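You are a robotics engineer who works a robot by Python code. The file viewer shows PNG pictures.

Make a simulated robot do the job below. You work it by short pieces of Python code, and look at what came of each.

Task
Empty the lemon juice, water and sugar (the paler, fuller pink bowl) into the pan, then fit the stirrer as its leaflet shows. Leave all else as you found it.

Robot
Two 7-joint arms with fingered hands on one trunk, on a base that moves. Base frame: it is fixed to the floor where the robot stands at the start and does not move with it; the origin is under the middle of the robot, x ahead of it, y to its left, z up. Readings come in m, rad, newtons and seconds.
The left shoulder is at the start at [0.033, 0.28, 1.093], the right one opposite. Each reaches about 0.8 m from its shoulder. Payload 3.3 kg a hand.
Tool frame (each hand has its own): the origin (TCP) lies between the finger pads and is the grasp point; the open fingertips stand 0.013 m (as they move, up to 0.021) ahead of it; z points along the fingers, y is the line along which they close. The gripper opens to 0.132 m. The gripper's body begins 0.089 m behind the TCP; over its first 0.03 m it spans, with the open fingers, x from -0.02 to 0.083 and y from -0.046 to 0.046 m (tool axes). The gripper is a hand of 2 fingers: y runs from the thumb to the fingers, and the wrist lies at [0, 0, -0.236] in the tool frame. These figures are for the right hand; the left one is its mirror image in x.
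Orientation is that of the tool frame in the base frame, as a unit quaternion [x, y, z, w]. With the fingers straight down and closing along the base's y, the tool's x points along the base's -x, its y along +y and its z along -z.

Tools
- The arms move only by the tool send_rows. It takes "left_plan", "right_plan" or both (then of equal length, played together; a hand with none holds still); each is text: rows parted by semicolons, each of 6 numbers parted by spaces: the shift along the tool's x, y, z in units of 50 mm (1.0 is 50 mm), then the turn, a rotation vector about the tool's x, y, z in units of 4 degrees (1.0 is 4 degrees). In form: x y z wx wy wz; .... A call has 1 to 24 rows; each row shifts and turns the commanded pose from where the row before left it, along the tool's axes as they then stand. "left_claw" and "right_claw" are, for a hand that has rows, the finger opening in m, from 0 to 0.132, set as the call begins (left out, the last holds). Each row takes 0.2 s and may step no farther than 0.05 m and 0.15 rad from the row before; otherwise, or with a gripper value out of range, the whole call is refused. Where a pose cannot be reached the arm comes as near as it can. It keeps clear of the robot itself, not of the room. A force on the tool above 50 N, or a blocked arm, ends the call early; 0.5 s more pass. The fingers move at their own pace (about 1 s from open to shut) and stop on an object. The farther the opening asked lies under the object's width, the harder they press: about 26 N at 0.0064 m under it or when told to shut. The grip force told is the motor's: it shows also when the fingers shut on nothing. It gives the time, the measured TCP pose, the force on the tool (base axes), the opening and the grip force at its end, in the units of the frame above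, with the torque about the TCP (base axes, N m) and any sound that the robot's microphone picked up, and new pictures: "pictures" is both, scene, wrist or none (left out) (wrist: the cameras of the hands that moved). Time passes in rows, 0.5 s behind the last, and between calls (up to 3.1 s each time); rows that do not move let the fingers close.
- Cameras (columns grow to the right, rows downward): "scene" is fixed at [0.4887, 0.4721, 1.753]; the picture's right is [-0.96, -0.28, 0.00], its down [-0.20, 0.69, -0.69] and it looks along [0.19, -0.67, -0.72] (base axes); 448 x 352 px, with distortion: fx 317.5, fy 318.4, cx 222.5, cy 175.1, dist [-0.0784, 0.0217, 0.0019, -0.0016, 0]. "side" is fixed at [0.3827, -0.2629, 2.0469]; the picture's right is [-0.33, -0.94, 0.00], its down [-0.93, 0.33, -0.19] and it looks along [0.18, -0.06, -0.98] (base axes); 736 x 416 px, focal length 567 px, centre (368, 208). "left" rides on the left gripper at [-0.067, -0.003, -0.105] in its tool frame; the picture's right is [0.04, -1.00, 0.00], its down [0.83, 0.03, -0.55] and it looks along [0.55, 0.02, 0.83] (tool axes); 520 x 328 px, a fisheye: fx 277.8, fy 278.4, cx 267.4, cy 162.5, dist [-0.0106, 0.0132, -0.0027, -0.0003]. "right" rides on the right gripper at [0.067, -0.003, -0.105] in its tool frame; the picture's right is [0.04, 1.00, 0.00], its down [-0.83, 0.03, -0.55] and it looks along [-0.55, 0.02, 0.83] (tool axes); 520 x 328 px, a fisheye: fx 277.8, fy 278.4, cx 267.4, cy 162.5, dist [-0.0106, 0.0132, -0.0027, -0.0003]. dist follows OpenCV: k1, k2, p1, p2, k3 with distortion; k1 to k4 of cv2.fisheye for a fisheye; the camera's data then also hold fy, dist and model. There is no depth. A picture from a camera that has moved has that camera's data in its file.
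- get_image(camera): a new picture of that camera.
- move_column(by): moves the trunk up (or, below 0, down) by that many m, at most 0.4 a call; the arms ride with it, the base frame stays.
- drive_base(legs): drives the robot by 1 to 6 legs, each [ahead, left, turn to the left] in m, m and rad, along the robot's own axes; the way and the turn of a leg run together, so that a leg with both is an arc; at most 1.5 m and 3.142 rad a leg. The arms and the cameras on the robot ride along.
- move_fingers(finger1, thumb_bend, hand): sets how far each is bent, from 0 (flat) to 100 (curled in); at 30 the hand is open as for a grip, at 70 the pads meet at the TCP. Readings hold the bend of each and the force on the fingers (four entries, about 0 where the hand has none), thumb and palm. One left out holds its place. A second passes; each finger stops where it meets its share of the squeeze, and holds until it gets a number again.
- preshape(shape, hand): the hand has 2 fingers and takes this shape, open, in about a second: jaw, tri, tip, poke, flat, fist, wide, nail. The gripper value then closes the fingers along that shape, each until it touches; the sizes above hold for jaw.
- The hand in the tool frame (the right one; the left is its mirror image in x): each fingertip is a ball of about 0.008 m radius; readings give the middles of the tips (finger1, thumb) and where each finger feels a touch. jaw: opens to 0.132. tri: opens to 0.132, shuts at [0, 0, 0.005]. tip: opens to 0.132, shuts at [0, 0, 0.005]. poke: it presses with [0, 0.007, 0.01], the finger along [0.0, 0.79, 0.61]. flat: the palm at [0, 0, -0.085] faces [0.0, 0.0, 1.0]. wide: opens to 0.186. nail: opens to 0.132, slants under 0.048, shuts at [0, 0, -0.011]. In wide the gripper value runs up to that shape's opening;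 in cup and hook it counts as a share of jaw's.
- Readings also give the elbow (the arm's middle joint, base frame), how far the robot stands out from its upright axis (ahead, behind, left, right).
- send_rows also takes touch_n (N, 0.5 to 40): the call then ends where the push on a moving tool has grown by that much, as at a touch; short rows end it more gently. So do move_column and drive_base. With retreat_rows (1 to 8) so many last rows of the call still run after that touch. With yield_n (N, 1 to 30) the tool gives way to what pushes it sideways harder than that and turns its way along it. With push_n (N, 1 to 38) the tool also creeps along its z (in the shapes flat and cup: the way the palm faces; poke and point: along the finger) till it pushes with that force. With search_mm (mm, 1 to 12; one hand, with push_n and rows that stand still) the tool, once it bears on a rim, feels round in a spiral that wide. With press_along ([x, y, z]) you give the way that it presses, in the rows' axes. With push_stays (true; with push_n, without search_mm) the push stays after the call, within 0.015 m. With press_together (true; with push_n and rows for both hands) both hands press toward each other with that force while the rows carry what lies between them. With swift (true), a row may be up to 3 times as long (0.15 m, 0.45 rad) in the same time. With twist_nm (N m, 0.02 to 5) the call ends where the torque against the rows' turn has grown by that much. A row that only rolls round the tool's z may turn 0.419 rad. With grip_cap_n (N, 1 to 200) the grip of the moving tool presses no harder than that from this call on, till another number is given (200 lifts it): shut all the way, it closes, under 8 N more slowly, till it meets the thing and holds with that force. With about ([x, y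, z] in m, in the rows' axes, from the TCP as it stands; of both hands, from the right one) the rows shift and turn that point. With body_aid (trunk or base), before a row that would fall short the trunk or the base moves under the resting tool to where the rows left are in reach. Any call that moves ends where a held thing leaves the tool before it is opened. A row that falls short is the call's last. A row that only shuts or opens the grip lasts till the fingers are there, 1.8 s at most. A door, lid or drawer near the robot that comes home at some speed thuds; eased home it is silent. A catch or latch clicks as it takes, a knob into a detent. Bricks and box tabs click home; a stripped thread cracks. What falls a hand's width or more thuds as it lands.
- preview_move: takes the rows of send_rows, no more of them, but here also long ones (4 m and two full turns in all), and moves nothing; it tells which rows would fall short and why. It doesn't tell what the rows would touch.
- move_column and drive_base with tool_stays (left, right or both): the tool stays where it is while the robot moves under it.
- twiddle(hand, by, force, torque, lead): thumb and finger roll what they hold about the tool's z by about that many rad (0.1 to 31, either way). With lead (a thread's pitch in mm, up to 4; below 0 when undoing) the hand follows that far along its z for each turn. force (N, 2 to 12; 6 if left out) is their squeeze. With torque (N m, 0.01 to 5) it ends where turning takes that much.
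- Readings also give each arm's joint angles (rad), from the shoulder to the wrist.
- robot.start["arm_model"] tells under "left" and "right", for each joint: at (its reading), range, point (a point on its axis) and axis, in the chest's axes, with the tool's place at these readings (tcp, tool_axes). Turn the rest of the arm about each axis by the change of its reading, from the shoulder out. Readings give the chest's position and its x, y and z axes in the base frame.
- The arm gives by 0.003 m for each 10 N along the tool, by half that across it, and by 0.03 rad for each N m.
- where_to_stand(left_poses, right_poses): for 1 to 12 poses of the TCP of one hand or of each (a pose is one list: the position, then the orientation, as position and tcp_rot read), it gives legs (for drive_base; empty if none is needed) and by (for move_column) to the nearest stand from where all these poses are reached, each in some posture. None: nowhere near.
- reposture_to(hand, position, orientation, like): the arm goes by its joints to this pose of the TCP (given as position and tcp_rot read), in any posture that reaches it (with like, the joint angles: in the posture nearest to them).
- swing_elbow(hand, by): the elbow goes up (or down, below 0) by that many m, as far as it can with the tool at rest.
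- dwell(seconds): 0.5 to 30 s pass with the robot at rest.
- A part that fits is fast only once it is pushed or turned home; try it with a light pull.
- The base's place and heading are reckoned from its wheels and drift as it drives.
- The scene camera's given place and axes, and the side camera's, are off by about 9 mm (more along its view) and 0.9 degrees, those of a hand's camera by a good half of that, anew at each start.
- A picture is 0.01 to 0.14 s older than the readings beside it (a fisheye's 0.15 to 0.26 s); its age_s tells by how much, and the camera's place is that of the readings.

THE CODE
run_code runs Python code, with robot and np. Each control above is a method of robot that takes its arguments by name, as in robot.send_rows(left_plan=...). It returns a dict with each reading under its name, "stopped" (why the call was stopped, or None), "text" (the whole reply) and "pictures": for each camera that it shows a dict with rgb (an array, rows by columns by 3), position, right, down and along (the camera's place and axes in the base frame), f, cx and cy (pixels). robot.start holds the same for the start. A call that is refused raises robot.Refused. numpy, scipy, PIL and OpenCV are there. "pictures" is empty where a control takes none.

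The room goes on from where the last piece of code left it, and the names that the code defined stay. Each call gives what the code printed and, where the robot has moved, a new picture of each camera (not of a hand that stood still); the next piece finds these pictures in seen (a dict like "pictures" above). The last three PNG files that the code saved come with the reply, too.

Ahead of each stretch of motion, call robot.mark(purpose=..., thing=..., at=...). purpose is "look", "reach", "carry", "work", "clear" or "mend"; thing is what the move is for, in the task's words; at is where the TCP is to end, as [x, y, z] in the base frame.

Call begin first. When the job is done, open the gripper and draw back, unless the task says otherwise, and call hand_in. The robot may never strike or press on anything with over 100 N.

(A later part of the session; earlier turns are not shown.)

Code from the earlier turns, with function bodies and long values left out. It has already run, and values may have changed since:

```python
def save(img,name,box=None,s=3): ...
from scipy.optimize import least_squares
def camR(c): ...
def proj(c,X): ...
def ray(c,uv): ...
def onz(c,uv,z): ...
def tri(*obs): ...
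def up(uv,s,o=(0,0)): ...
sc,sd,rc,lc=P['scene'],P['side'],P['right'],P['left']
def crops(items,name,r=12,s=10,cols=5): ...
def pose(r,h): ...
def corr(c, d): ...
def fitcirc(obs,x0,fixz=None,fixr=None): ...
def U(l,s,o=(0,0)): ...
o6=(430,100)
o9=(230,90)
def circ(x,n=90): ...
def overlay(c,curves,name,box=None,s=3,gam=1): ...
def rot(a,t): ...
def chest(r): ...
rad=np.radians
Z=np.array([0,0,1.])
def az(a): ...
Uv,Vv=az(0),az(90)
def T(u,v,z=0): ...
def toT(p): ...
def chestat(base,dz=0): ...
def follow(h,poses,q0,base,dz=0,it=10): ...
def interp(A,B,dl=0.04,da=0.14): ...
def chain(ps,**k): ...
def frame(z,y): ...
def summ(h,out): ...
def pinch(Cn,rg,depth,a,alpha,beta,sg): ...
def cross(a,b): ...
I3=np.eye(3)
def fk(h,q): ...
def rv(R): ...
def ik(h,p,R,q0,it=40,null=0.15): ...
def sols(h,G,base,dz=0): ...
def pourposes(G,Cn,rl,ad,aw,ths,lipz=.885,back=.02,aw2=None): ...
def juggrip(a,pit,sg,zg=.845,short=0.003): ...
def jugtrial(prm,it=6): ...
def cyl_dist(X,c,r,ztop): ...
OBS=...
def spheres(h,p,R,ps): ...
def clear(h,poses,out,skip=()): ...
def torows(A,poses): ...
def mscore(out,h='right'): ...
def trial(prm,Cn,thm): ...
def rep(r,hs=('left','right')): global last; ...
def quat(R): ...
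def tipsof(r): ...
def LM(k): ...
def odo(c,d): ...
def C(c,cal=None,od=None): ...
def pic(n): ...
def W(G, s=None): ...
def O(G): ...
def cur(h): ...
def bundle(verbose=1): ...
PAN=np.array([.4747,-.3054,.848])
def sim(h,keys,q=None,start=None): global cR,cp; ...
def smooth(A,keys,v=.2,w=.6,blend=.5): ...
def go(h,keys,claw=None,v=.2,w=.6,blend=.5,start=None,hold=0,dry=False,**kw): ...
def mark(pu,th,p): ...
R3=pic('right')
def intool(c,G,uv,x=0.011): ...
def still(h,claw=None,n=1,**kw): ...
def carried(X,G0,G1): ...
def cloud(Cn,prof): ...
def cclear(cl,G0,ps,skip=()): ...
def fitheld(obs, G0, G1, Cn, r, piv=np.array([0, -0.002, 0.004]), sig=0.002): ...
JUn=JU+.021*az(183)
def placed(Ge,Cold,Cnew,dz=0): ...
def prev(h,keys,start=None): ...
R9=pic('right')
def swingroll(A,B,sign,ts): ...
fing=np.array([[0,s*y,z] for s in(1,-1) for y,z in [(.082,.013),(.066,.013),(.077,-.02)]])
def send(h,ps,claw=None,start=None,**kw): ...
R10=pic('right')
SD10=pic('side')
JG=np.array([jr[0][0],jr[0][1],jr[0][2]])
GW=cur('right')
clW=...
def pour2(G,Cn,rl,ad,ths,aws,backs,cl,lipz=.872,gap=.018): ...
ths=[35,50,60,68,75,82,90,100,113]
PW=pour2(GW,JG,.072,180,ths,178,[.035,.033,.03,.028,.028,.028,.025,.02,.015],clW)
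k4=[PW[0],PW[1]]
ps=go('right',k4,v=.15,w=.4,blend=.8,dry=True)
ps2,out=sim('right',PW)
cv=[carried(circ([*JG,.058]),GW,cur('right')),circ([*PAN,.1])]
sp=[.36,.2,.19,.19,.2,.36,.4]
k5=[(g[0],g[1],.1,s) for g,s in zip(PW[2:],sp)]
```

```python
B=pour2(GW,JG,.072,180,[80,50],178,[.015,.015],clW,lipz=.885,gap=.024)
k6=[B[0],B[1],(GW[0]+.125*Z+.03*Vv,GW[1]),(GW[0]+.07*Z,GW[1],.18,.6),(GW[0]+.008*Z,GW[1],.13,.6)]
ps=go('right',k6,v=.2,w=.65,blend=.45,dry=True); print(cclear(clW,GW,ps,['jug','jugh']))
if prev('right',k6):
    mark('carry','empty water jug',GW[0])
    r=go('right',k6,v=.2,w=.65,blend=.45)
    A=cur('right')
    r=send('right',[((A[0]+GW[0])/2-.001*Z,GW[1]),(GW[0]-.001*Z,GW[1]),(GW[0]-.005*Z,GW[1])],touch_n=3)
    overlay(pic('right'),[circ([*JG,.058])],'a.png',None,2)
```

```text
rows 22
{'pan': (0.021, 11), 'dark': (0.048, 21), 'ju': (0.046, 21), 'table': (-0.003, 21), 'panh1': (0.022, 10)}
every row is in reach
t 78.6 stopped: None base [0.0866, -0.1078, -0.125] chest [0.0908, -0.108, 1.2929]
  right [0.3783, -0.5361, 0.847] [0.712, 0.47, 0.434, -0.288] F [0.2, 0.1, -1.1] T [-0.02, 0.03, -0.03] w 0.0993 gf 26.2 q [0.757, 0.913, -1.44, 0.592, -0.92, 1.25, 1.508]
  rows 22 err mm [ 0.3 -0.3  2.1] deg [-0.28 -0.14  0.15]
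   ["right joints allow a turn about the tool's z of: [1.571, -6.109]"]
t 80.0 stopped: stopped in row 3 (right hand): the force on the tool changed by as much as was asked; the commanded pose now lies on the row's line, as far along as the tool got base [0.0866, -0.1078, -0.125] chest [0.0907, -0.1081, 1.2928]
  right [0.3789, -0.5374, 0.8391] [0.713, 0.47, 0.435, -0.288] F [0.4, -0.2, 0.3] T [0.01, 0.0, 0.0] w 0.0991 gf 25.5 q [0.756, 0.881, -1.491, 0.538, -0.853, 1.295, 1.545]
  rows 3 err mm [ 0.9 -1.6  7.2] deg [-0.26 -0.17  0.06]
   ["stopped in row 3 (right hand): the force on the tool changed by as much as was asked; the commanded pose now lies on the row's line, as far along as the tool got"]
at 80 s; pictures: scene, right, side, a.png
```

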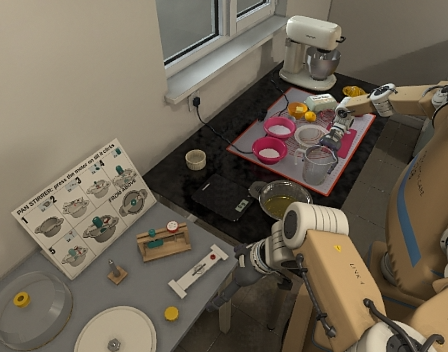

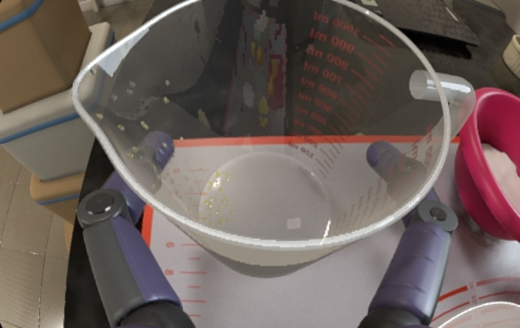

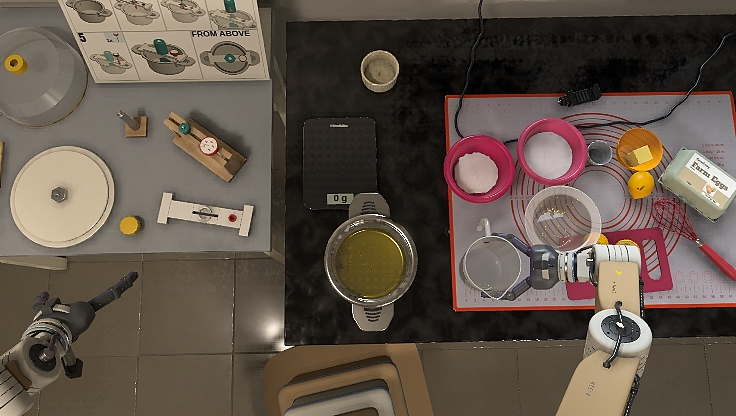

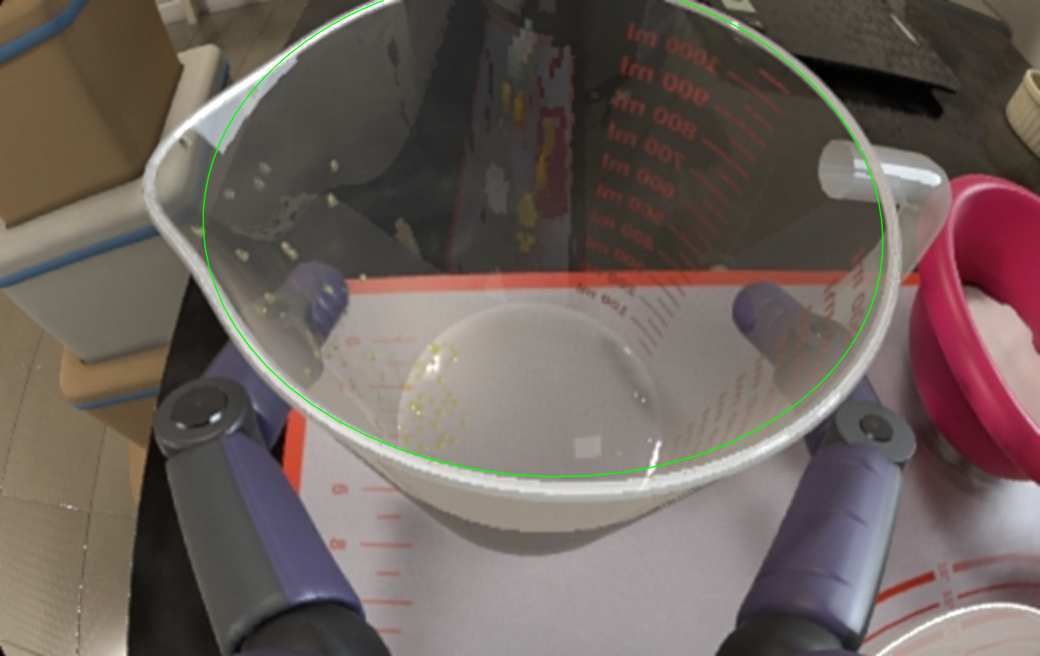

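```python
SU=np.array([.571,-.777,.826])
GS=pinch(SU,.0665,.0125,140,35,-6,1); GSp=(GS[0]-.08*GS[1][:,2],GS[1]); GSu=(GS[0]+.17*Z,GS[1])
A=cur('right'); A1=(A[0]-.09*A[1][:,2],A[1])
Rs,ro=swingroll(A1,GSp,-1,[.2,.45,.7,.9]); print(ro,toT(GSp[0]))
k7=[(T(.54,-.52,.955),Rs[0]),(T(.58,-.54,.985),Rs[1]),(T(.64,-.52,.975),Rs[2]),(T(.685,-.485,.925),Rs[3]),GSp]
clS=cloud(SU,[(.079,.004),(.06,.035),(.05,.06),(.035,.065)])
PS=pour2(GS,SU,.075,320,[25,45,65,90,115,140],np.linspace(-68,-88,6),.03,clS)
ps=go('right',k7,v=.2,w=.745,blend=.3,start=A1,dry=True)
prev('right',[A1]+k7+[GS,GSu]+PS)
ps2,out=sim('right',[A1]+k7+[GS,GSu]+PS); print(summ('right',out),clear('right',ps2,out,[]))
print(cclear(fing,(np.zeros(3),I3),ps[:8]),cclear(fing*[1,.4,1],(np.zeros(3),I3),ps[5:]))
```

```text
-2.930423734938833 [ 0.7016 -0.4831  0.8787]
rows 24
right hand would fall short: row 9 (row 9: the arm would meet the robot's body; short by 0.061 m and 0.07 rad; another posture of the arm reaches the last pose; with body_aid the robot looks for a place from which the rows are in reach)
{'err': np.float64(0.0102), 'marg': array([1.16, 0.02, 0.48, 0.4 , 0.02, 0.41, 1.14]), 'minz': array([1.09, 0.95, 0.91])} {'jug': (-0.049, 3), 'jugh': (0.018, 3), 'dark': (0.051, 0), 'ju': (0.027, 0)}
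{'jug': (0.037, 0), 'ju': (0.04, 0)} {'dark': (0.036, 18), 'su': (0.053, 18), 'ju': (0.023, 18)}
at 83 s; pictures: scene, side
```

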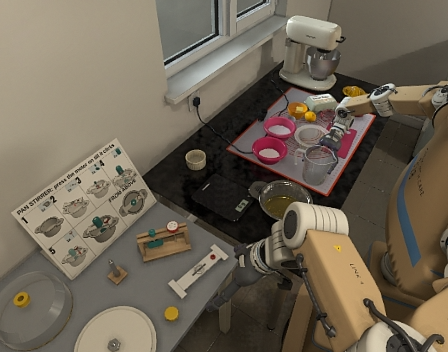

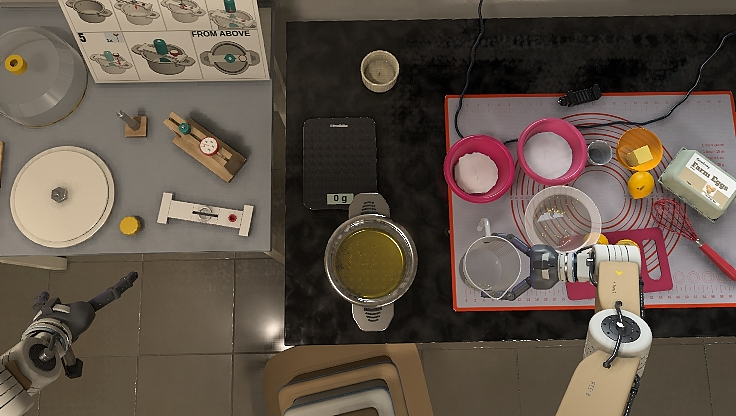

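```python
def pour2(G,Cn,rl,ad,ths,aws,backs,cl,lipz=.872,gap=.018):
    lip=Cn+rl*az(ad); o=[]; n=len(ths)
    for th,w,b,lz in zip(ths,np.broadcast_to(aws,n),np.broadcast_to(backs,n),np.broadcast_to(lipz,n)):
        M=rot(cross(Z,az(w)),rad(th))@rot(Z,rad(w-ad)); L=PAN-b*az(w); L[2]=lz
        X=L+(cl-lip)@M.T; L[2]+=max(0,.85+gap-X[:,2].min())
        o.append((L+M@(G[0]-lip),M@G[1]))
    return o
OBS['spout']=(JG+.06*az(180),.015,.899)
for al,be,th0,aws in [(33,-10,35,[-70,-80,-90,-100,-112,-122]),(33,-10,40,[-85,-92,-100,-108,-116,-125]),(33,-10,35,[-55,-70,-85,-100,-112,-122]),(30,-12,35,[-70,-80,-90,-100,-112,-122])]:
    GS=pinch(SU,.0665,.0125,140,al,be,1); GSp=(GS[0]-.08*GS[1][:,2],GS[1]); GSu=(GS[0]+.17*Z,GS[1])
    PS=pour2(GS,SU,.075,320,[th0,55,75,95,115,138],aws,.03,clS,lipz=[.872]*4+[.885,.915])
    prev('right',[A1]+k7+[GS,GSu]+PS)
    ps2,out=sim('right',[A1]+k7+[GS,GSu]+PS); print(summ('right',out),clear('right',ps2[12:],out[12:],[]))
```

```text
every row is in reach
{'err': np.float64(0.0), 'marg': array([1.18, 0.23, 0.61, 0.4 , 0.05, 0.41, 1.14]), 'minz': array([1.1 , 0.96, 0.96])} {'jug': (0.057, 0), 'jugh': (0.054, 0), 'dark': (0.056, 0), 'ju': (0.032, 1), 'spout': (0.055, 3)}
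every row is in reach
{'err': np.float64(0.0), 'marg': array([1.22, 0.28, 0.65, 0.34, 0.05, 0.41, 1.14]), 'minz': array([1.09, 0.96, 0.96])} {'jug': (0.057, 0), 'jugh': (0.054, 0), 'dark': (0.056, 0), 'ju': (0.032, 1)}
every row is in reach
{'err': np.float64(0.0), 'marg': array([1.17, 0.32, 0.61, 0.4 , 0.05, 0.41, 1.14]), 'minz': array([1.1 , 0.96, 0.96])} {'jug': (0.057, 0), 'jugh': (0.054, 0), 'dark': (0.056, 0), 'ju': (0.032, 1), 'spout': (0.055, 3)}
every row is in reach
{'err': np.float64(0.0), 'marg': array([1.21, 0.3 , 0.66, 0.4 , 0.07, 0.41, 1.14]), 'minz': array([1.08, 0.95, 0.95])} {'jugh': (0.058, 0), 'ju': (0.032, 1), 'spout': (0.055, 3)}
at 88 s; pictures: scene, side
```

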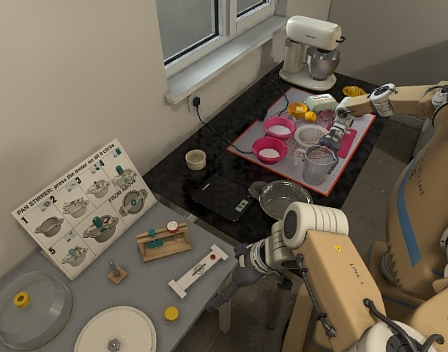

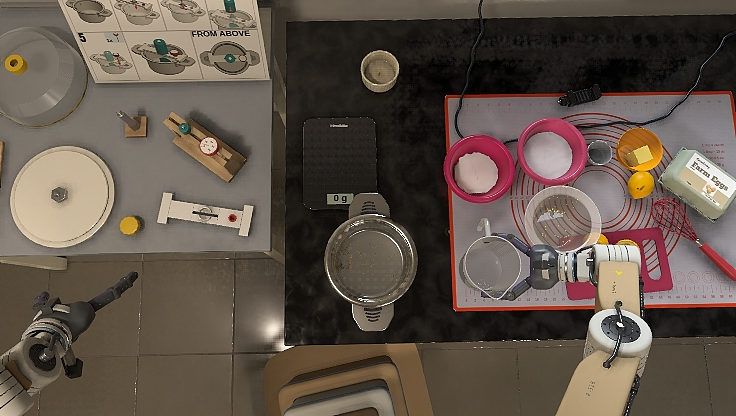

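```python
GS=pinch(SU,.0665,.0125,140,33,-9,1); GSp=(GS[0]-.075*GS[1][:,2],GS[1])
A=cur('right'); A1=(A[0]-.09*A[1][:,2],A[1])
mark('clear','empty water jug',A1[0])
r=send('right',[A,A]+smooth(A,[A1],v=.13,blend=.3),claw=.12)
Rs,ro=swingroll(A1,GSp,-1,[.2,.45,.7,.9])
k7=[(T(.54,-.52,.955),Rs[0]),(T(.58,-.54,.985),Rs[1]),(T(.64,-.52,.975),Rs[2]),(T(.685,-.485,.925),Rs[3]),GSp]
ps=go('right',k7,v=.2,w=.745,blend=.3,dry=True)
if prev('right',k7):
    mark('reach','sugar bowl',GSp[0])
    r=go('right',k7,claw=.04,v=.2,w=.745,blend=.3)
    R14=pic('right'); SD14=pic('side')
    cv=[circ([SU[0],SU[1],.82,.079]),circ([SU[0],SU[1],.826,.072])]
    overlay(R14,cv,'a.png',None,3); save(R14,'b.png',(100,0,330,220),5)
```

```text
t 90.7 stopped: None base [0.0866, -0.1078, -0.125] chest [0.0905, -0.1082, 1.2929]
  right [0.3459, -0.6096, 0.8797] [0.712, 0.467, 0.435, -0.292] F [-0.6, -1.1, -0.3] T [0.01, 0.0, 0.01] w 0.1185 gf 0.1 q [0.827, 0.962, -1.784, 0.398, -0.576, 1.621, 1.751]
  rows 7 err mm [-1.6  1.5 -0.5] deg [0.51 0.26 0.01]
rows 24
every row is in reach
t 96.0 stopped: None base [0.0866, -0.1078, -0.125] chest [0.0921, -0.1079, 1.291]
  right [0.506, -0.6913, 0.8755] [-0.276, 0.916, -0.254, 0.145] F [-0.4, -1.3, -0.8] T [-0.02, 0.01, 0.01] w 0.0404 gf 0.0 q [1.283, 1.011, -1.787, 1.412, -0.731, -0.581, -0.431]
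  rows 24 err mm [ 0.3 -1.8 -0.1] deg [-0.19  0.28 -0.25]
   ["right joints allow a turn about the tool's z of: [6.283, -2.967]"]
at 96 s; pictures: scene, right, side, a.png, b.png
```

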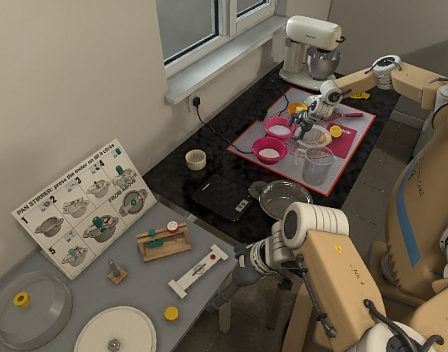

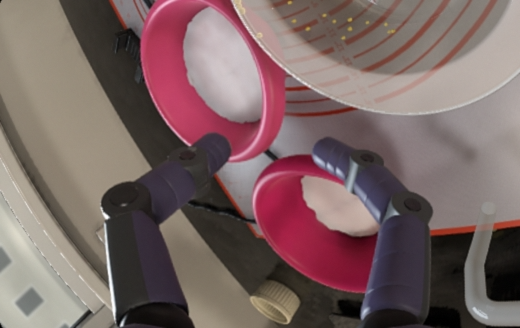

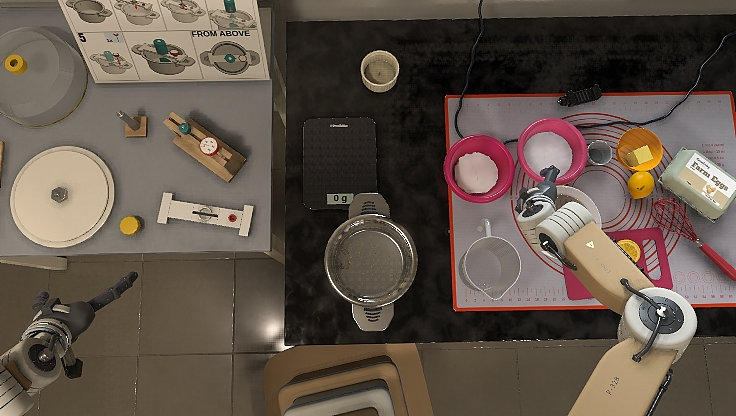

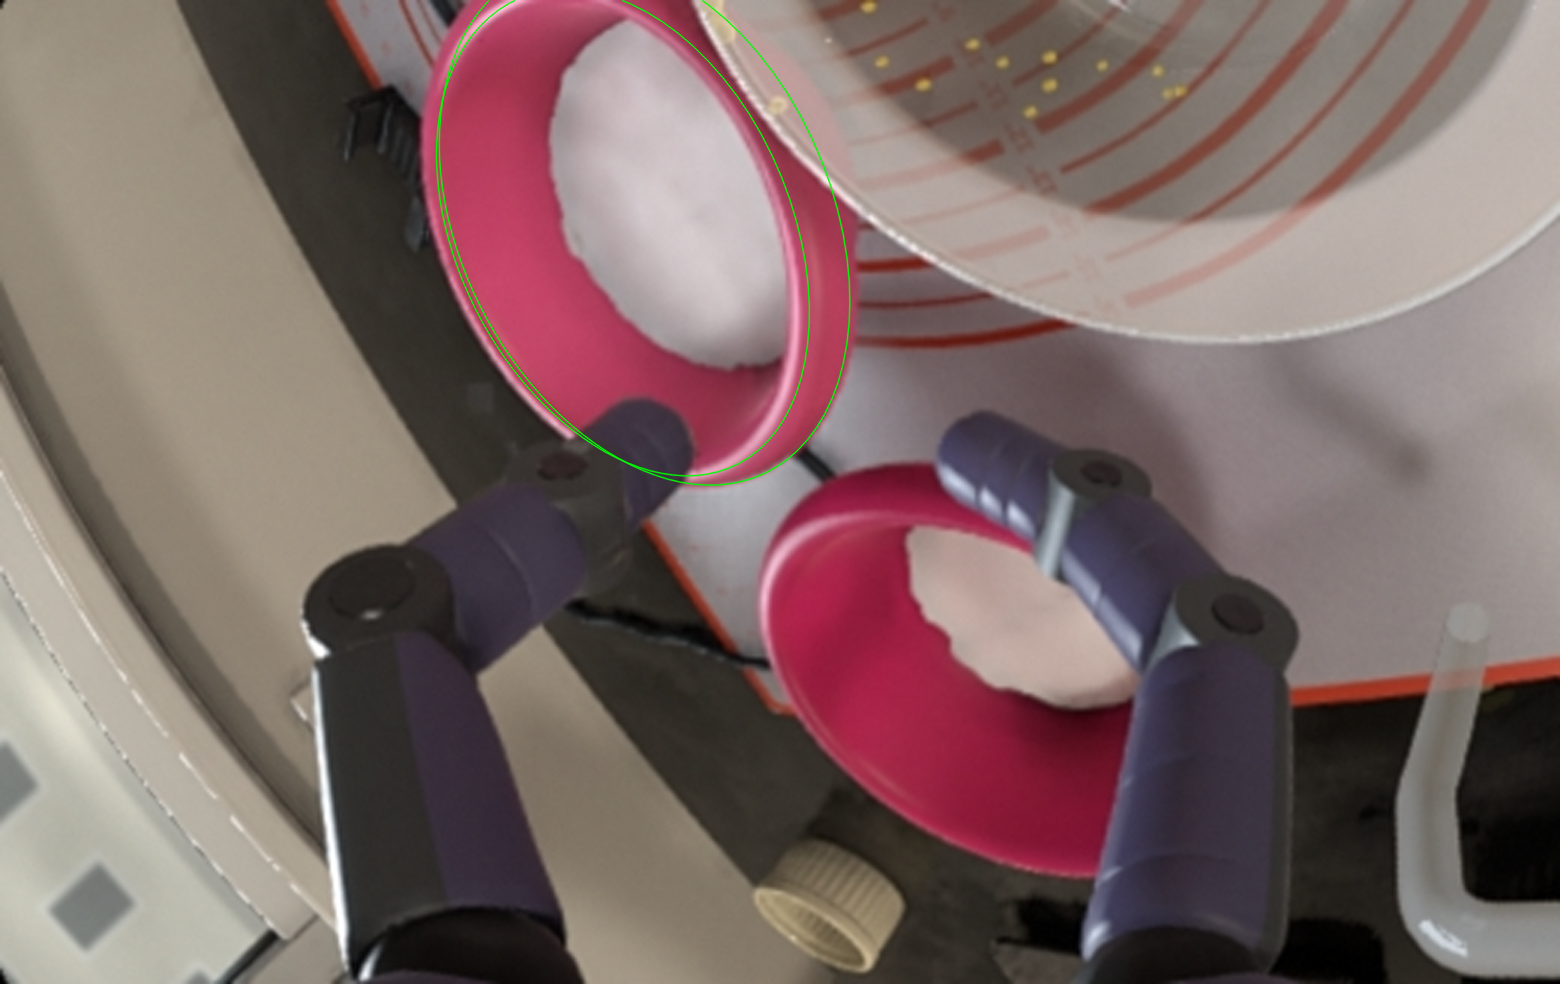

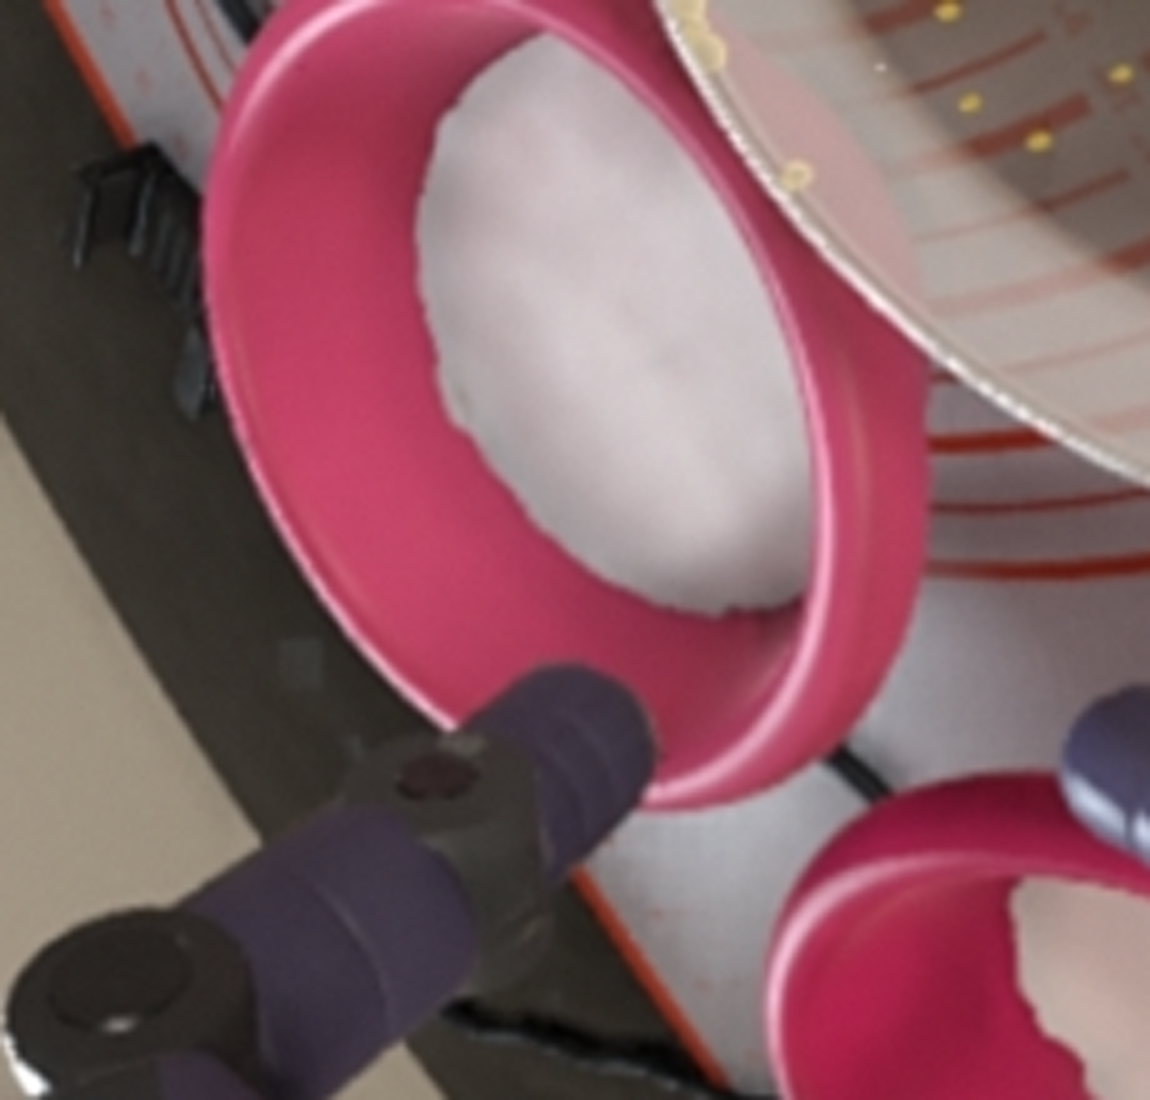

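```python
obsO=[(R14,U([(424,150),(450,290),(510,380),(565,436),(853,330),(830,420),(770,475),(710,486)],3)),(R9,U([(41,245),(80,385),(160,490),(250,560),(110,133)],3)),(R3,U([(253,190),(330,48),(300,330),(410,420)],3)),(SD10,U([(436,250),(600,88),(787,260),(610,427)],5,o6))]
obsI=[(R14,U([(640,25),(720,100),(770,200),(787,300)],3)),(SD10,U([(470,265),(600,395)],5,o6))]
th=np.linspace(0,2*np.pi,1441)
def rd(c,uv,Q):
    cc=C(c); d=ray(cc,uv); v=Q-cc['position']; return np.linalg.norm(v-np.outer(v@d,d),axis=1).min()
def f(x):
    r=[]
    Q=np.vstack([circ([x[0],x[1],x[2]-s,x[3]],1441) for s in np.linspace(0,x[5],5)])
    for c,uvs in obsO+obsI:
        for uv in uvs: r.append((rd(c,uv,Q)-x[4])*1000)
    return np.array(r)
s=least_squares(f,[.571,-.777,.822,.073,.006,.003],x_scale=.001,diff_step=1e-4); print(s.x,s.fun.round(1))
sg=fitcirc([(R14,U([(552,150),(575,255),(640,335),(740,368),(580,55)],3)),(SD10,U([(585,158),(712,280),(510,190),(680,200)],5,o6)),(sc,U([(345,355),(440,315),(545,380),(510,335)],9,o9))],[.571,-.777,.785,.057]); print(sg)
save(R9,'a.png',(0,30,140,220),6); save(R10,'b.png',(390,50,520,230),6)
```

```text
[ 0.5702 -0.7781  0.8209  0.0725  0.0073  0.0019] [ 0.1  2.2  0.4  0.4 -0.3  1.9  1.4 -0.5 -0.3  0.4 -2.5  0.2 -0.5  1.   0.7 -0.4 -1.8 -0.5 -0.7 -1.  -0.4 -0.1  0.2  0.4  0.6 -0.1 -0.8]
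(array([ 0.5691, -0.7779,  0.7899,  0.0562]), np.float64(0.3920507533281874))
at 96 s; pictures: a.png, b.png
```

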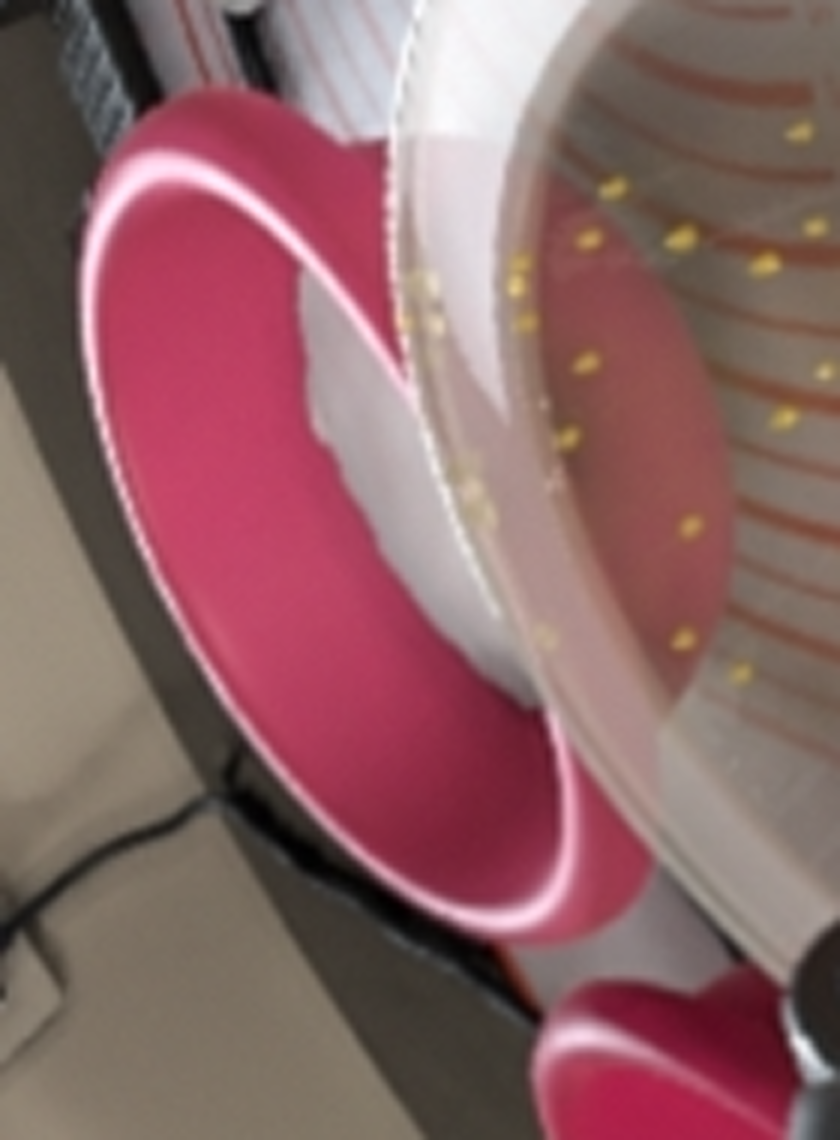

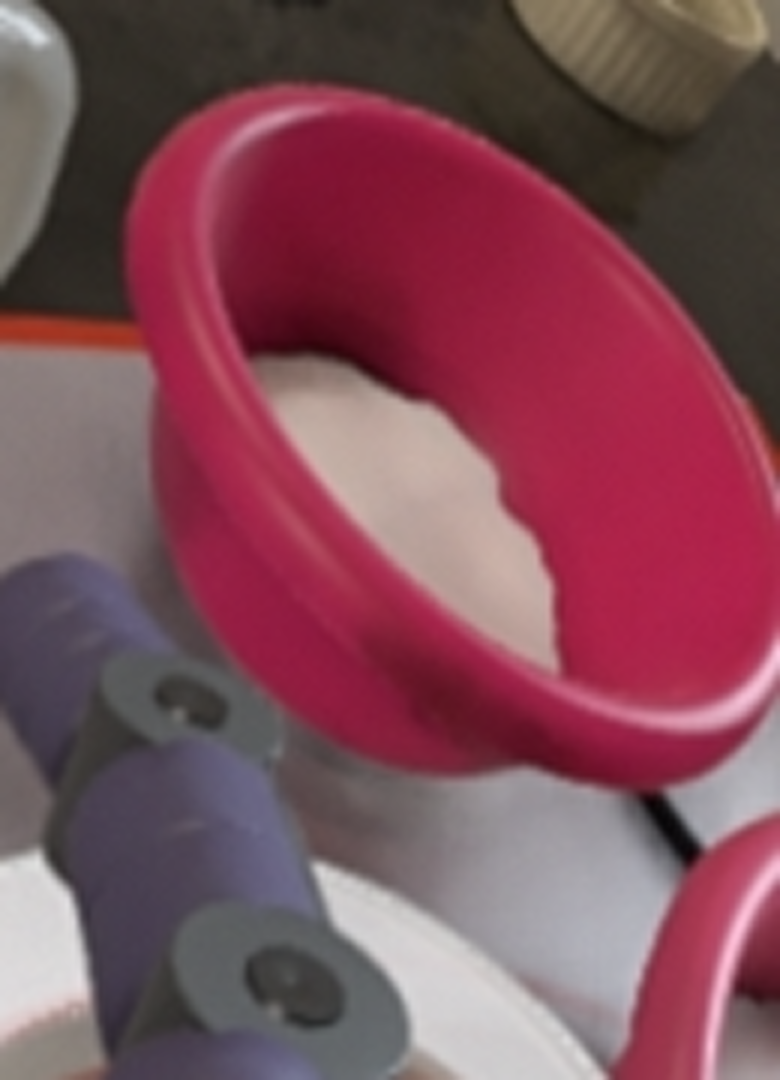

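```python
SU=np.array([.5699,-.778,.826])
dk=fitcirc([(SD10,U([(68,340),(245,172),(425,345),(250,518)],5,o6)),(R14,U([(760,600),(900,462),(1080,875),(850,785)],3)),(R10,U([(1233,270),(1320,192),(1470,543)],3))],[.588,-.606,.82,.079]); print(dk)
jb=fitcirc([(SD14 if 0 else SD10,U([(473,610),(650,429),(857,620)],5,o6)),(R14,U([(720,50),(880,228),(1080,325),(1250,341),(1500,260)],3)),(R10,U([(950,900),(1010,705),(1170,577),(1400,610)],3))],[*JUn,.083]); print(jb)
OBS['dark']=(dk[0][:2],.08,.828); OBS['ju']=(jb[0][:2],.083,.841)
GS=pinch(SU,.065,.016,140,33,-9,1)
def fingerpts(op):
    t=op/2+.008; d=np.interp(op,[0,.04,.132],[.024,.037,.068]); p=np.interp(op,[0,.04,.132],[.044,.049,.056])
    J=np.array([[t,.004],[d,-.021],[p,-.05],[.034,-.09]]); o=[]
    for a,b in zip(J[:-1],J[1:]):
        for s in np.linspace(0,1,5): 
            q=a+(b-a)*s; o+=[[0,q[0],q[1]],[0,-q[0],q[1]]]
    return np.array(o)
print({k:v[0]-.011 for k,v in cclear(fingerpts(.04),(np.zeros(3),I3),chain([cur('right'),GS],dl=.01),['su']).items()})
```

```text
(array([ 0.588 , -0.6078,  0.8226,  0.0823]), np.float64(1.9029587111094102))
(array([ 0.4111, -0.7277,  0.8397,  0.0819]), np.float64(1.1768685229828002))
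{'dark': 0.019, 'ju': 0.006999999999999999, 'table': 0.008}
at 96 s; pictures: none, as the robot has not moved
```

```python
GS=pinch(SU,.065,.016,137,33,-9,1)
print({k:v[0]-.011 for k,v in cclear(fingerpts(.04),(np.zeros(3),I3),chain([cur('right'),GS],dl=.01),['su']).items()})
mark('reach','sugar bowl',GS[0])
r=go('right',[GS],v=.08,blend=.4)
tor=[circ([SU[0],SU[1],.82,.0798]),circ([SU[0],SU[1],.828,.0725])]
R15=pic('right'); overlay(R15,tor,'a.png',None,3)
```

```text
{'dark': 0.013000000000000001, 'ju': 0.009000000000000001, 'table': 0.008}
t 98.1 stopped: None base [0.0866, -0.1078, -0.125] chest [0.0923, -0.1078, 1.291]
  right [0.5404, -0.7191, 0.8105] [-0.254, 0.922, -0.257, 0.142] F [0.2, 0.3, -0.7] T [-0.02, -0.02, 0.02] w 0.0404 gf 0.2 q [1.131, 0.757, -1.801, 0.871, -0.538, -0.361, -0.545]
  rows 7 err mm [ 1.2 -0.5  0.5] deg [-0.06 -0.04  0.12]
   ["right joints allow a turn about the tool's z of: [6.283, -2.967]"]
at 98 s; pictures: scene, right, side, a.png
```

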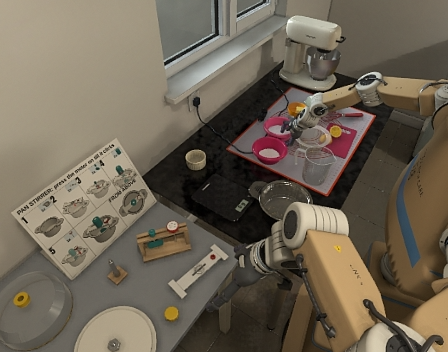

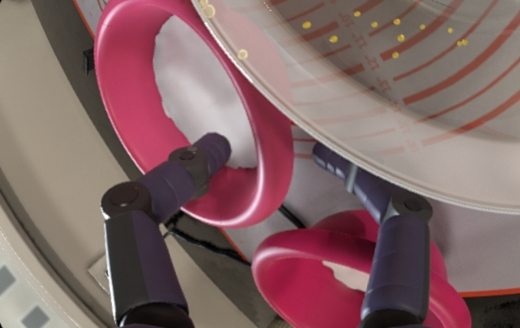

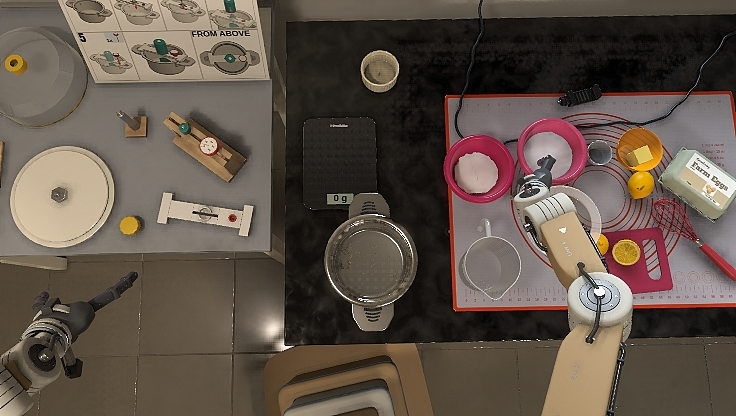

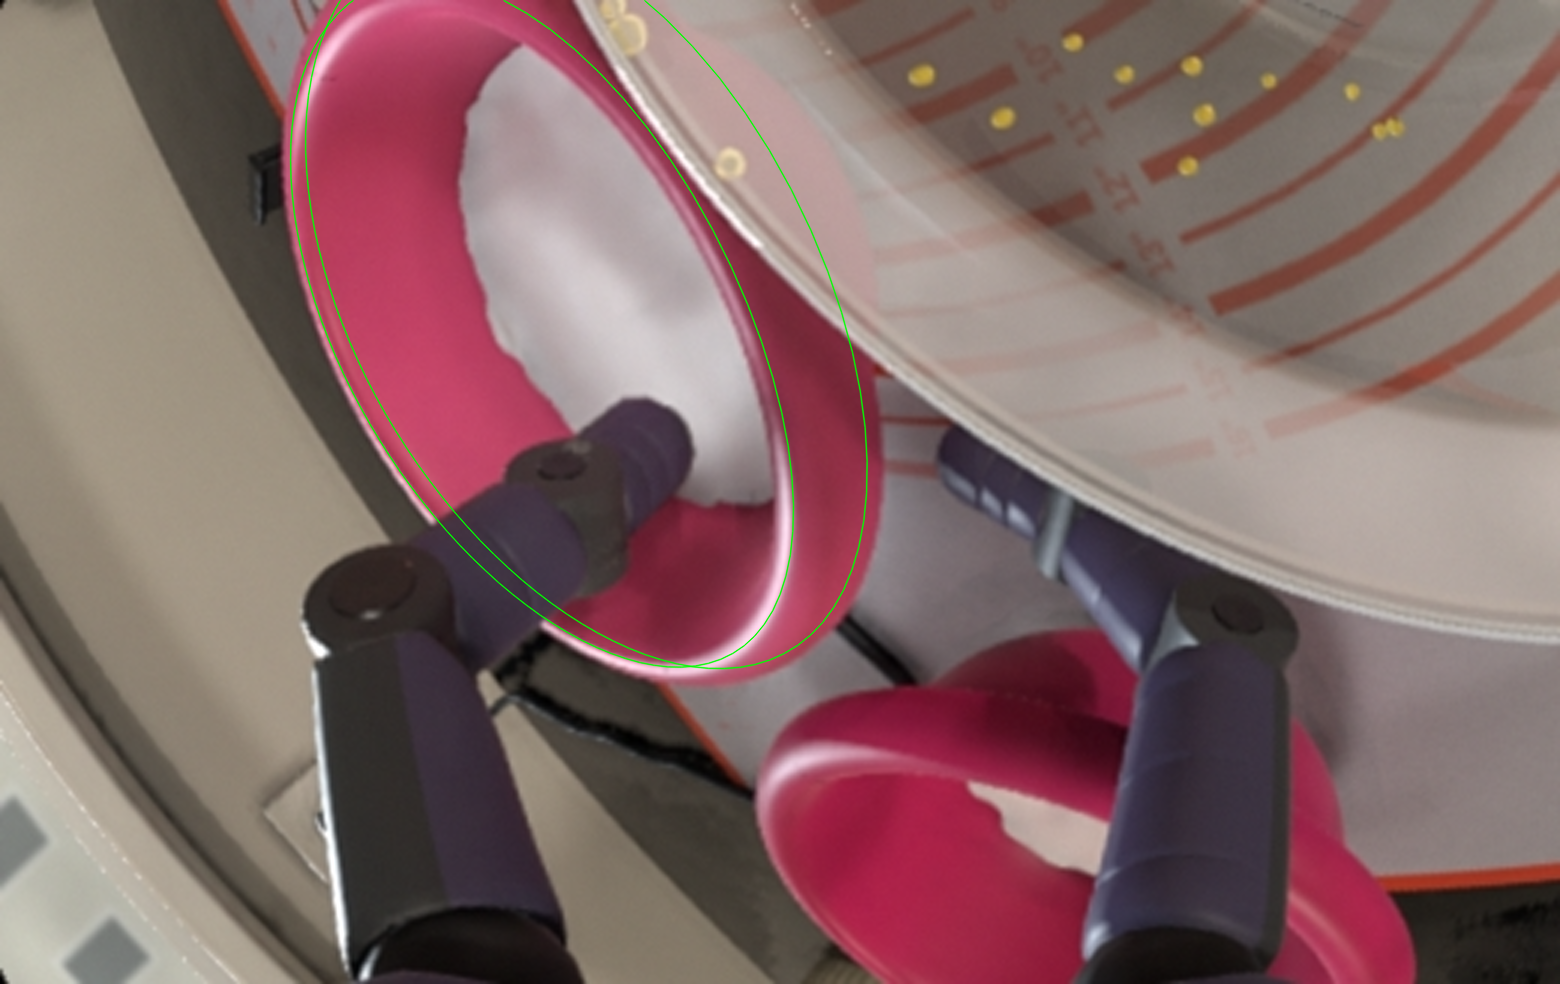

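```python
r=still('right',0.0)
GSg=cur('right'); R16=pic('right'); overlay(R16,tor,'a.png',None,3)
```

```text
t 104.3 stopped: None base [0.0866, -0.1078, -0.125] chest [0.0924, -0.1082, 1.291]
  right [0.5402, -0.7186, 0.8124] [-0.254, 0.922, -0.254, 0.142] F [-0.2, 0.1, -0.5] T [0.15, 0.07, -0.03] w 0.0005 gf 26.4 q [1.134, 0.761, -1.799, 0.874, -0.543, -0.36, -0.545]
   [23.4, 0.0, 0.0, 0.0, 22.9, 0.1] [[-0.0006, 0.0065, 0.0044], [-0.0002, -0.0087, 0.0048]] ["right joints allow a turn about the tool's z of: [6.283, -2.967]"]
at 105 s; pictures: scene, right, side, a.png
```

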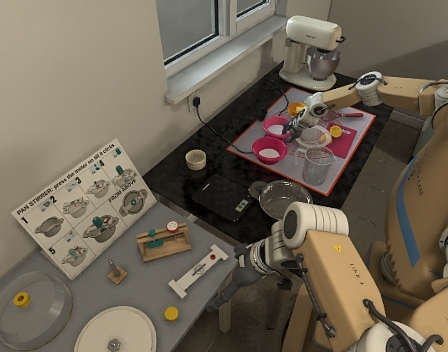

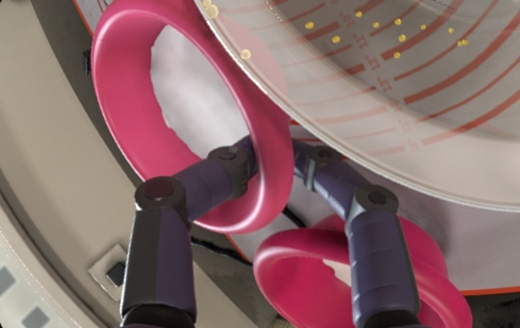

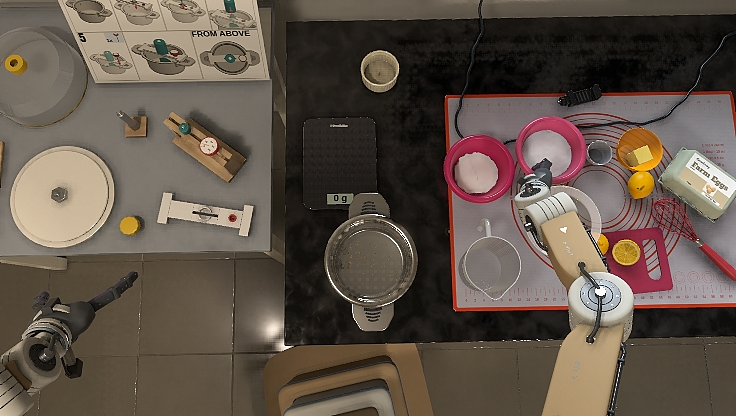

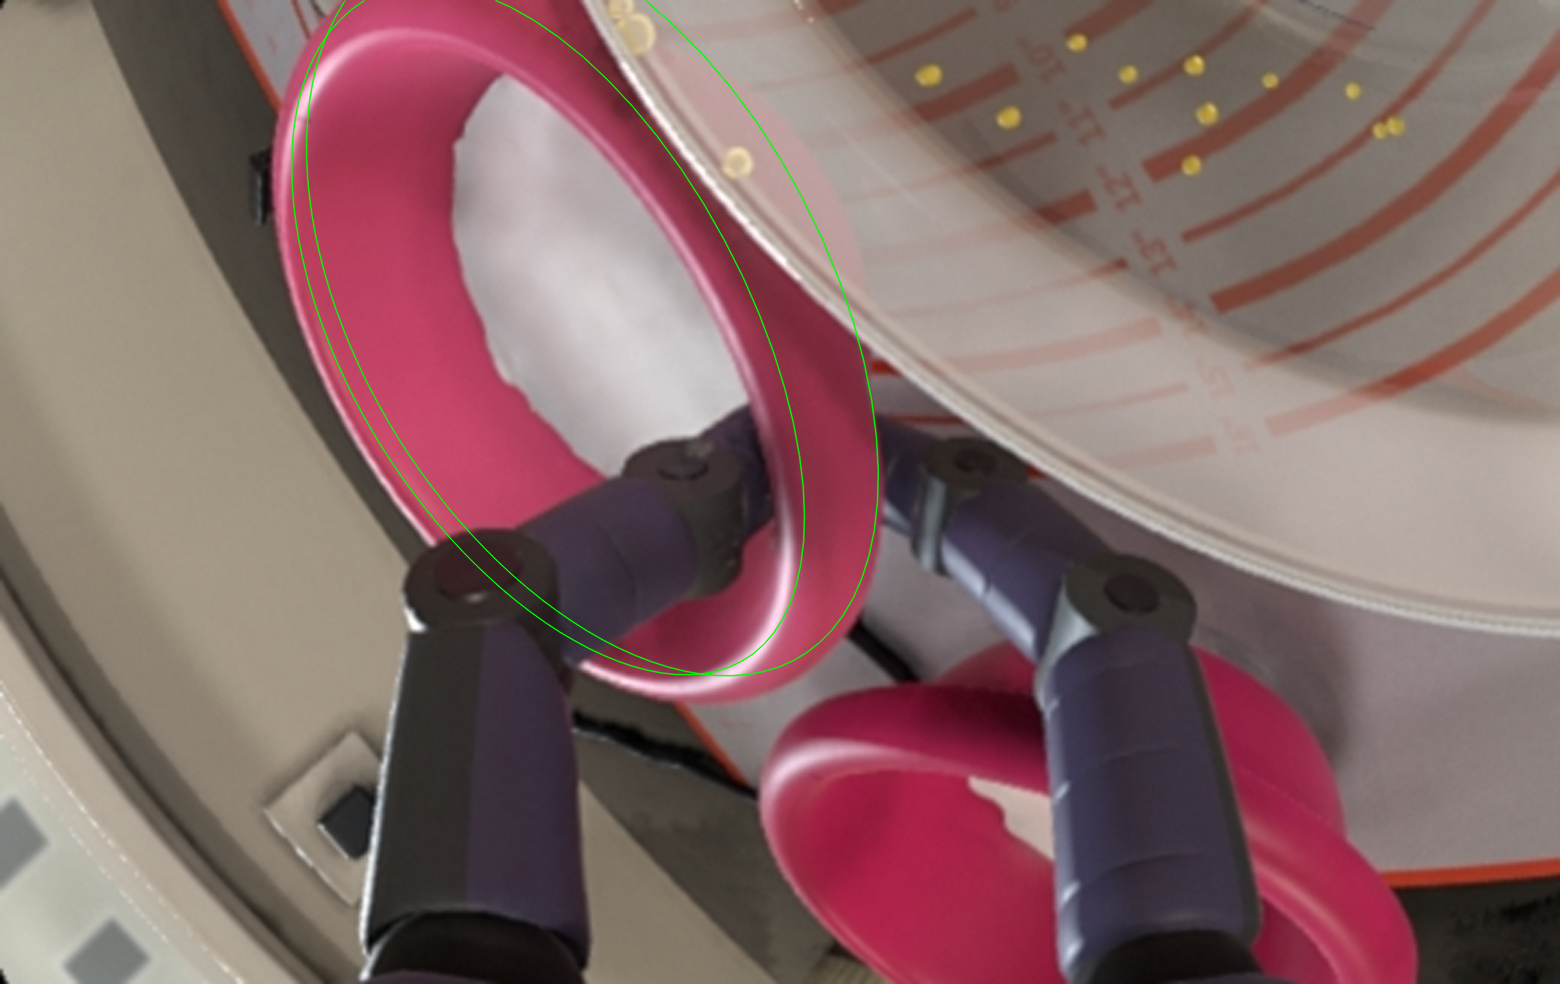

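```python
Gu=(GSg[0]+.175*Z+.004*az(0),GSg[1])
mark('carry','sugar',Gu[0])
r=go('right',[(GSg[0]+.01*Z+.004*az(0),GSg[1],.04,.5),(GSg[0]+.04*Z+.007*az(0),GSg[1],.07,.5),Gu],v=.14,blend=.5)
print(r['right_finger forces'],r['right_fingertips'])
R17=pic('right'); SD17=pic('side'); SC17=pic('scene'); cv=[carried(t_,GSg,cur('right')) for t_ in tor]
overlay(R17,cv,'a.png',None,3); overlay(SD17,cv,'b.png',(480,60,660,240),5); overlay(SC17,cv,'c.png',(240,50,360,170),8)
```

```text
t 108.0 stopped: None base [0.0866, -0.1078, -0.125] chest [0.0911, -0.1083, 1.2949]
  right [0.543, -0.7175, 0.9855] [-0.254, 0.922, -0.254, 0.142] F [0.3, 0.1, -2.6] T [0.12, 0.09, 0.02] w 0.0006 gf 25.7 q [1.508, 0.997, -1.658, 1.311, -1.061, -0.483, -0.436]
  rows 11 err mm [-1.   2.4 -1.9] deg [ 0.  0. -0.]
   ["right joints allow a turn about the tool's z of: [6.283, -2.793]"]
[24.0, 0.1, 0.0, 0.0, 23.5, 0.1] [[-0.0006, 0.0065, 0.0044], [-0.0002, -0.0087, 0.0048]]
at 108 s; pictures: scene, right, side, a.png, b.png, c.png
```

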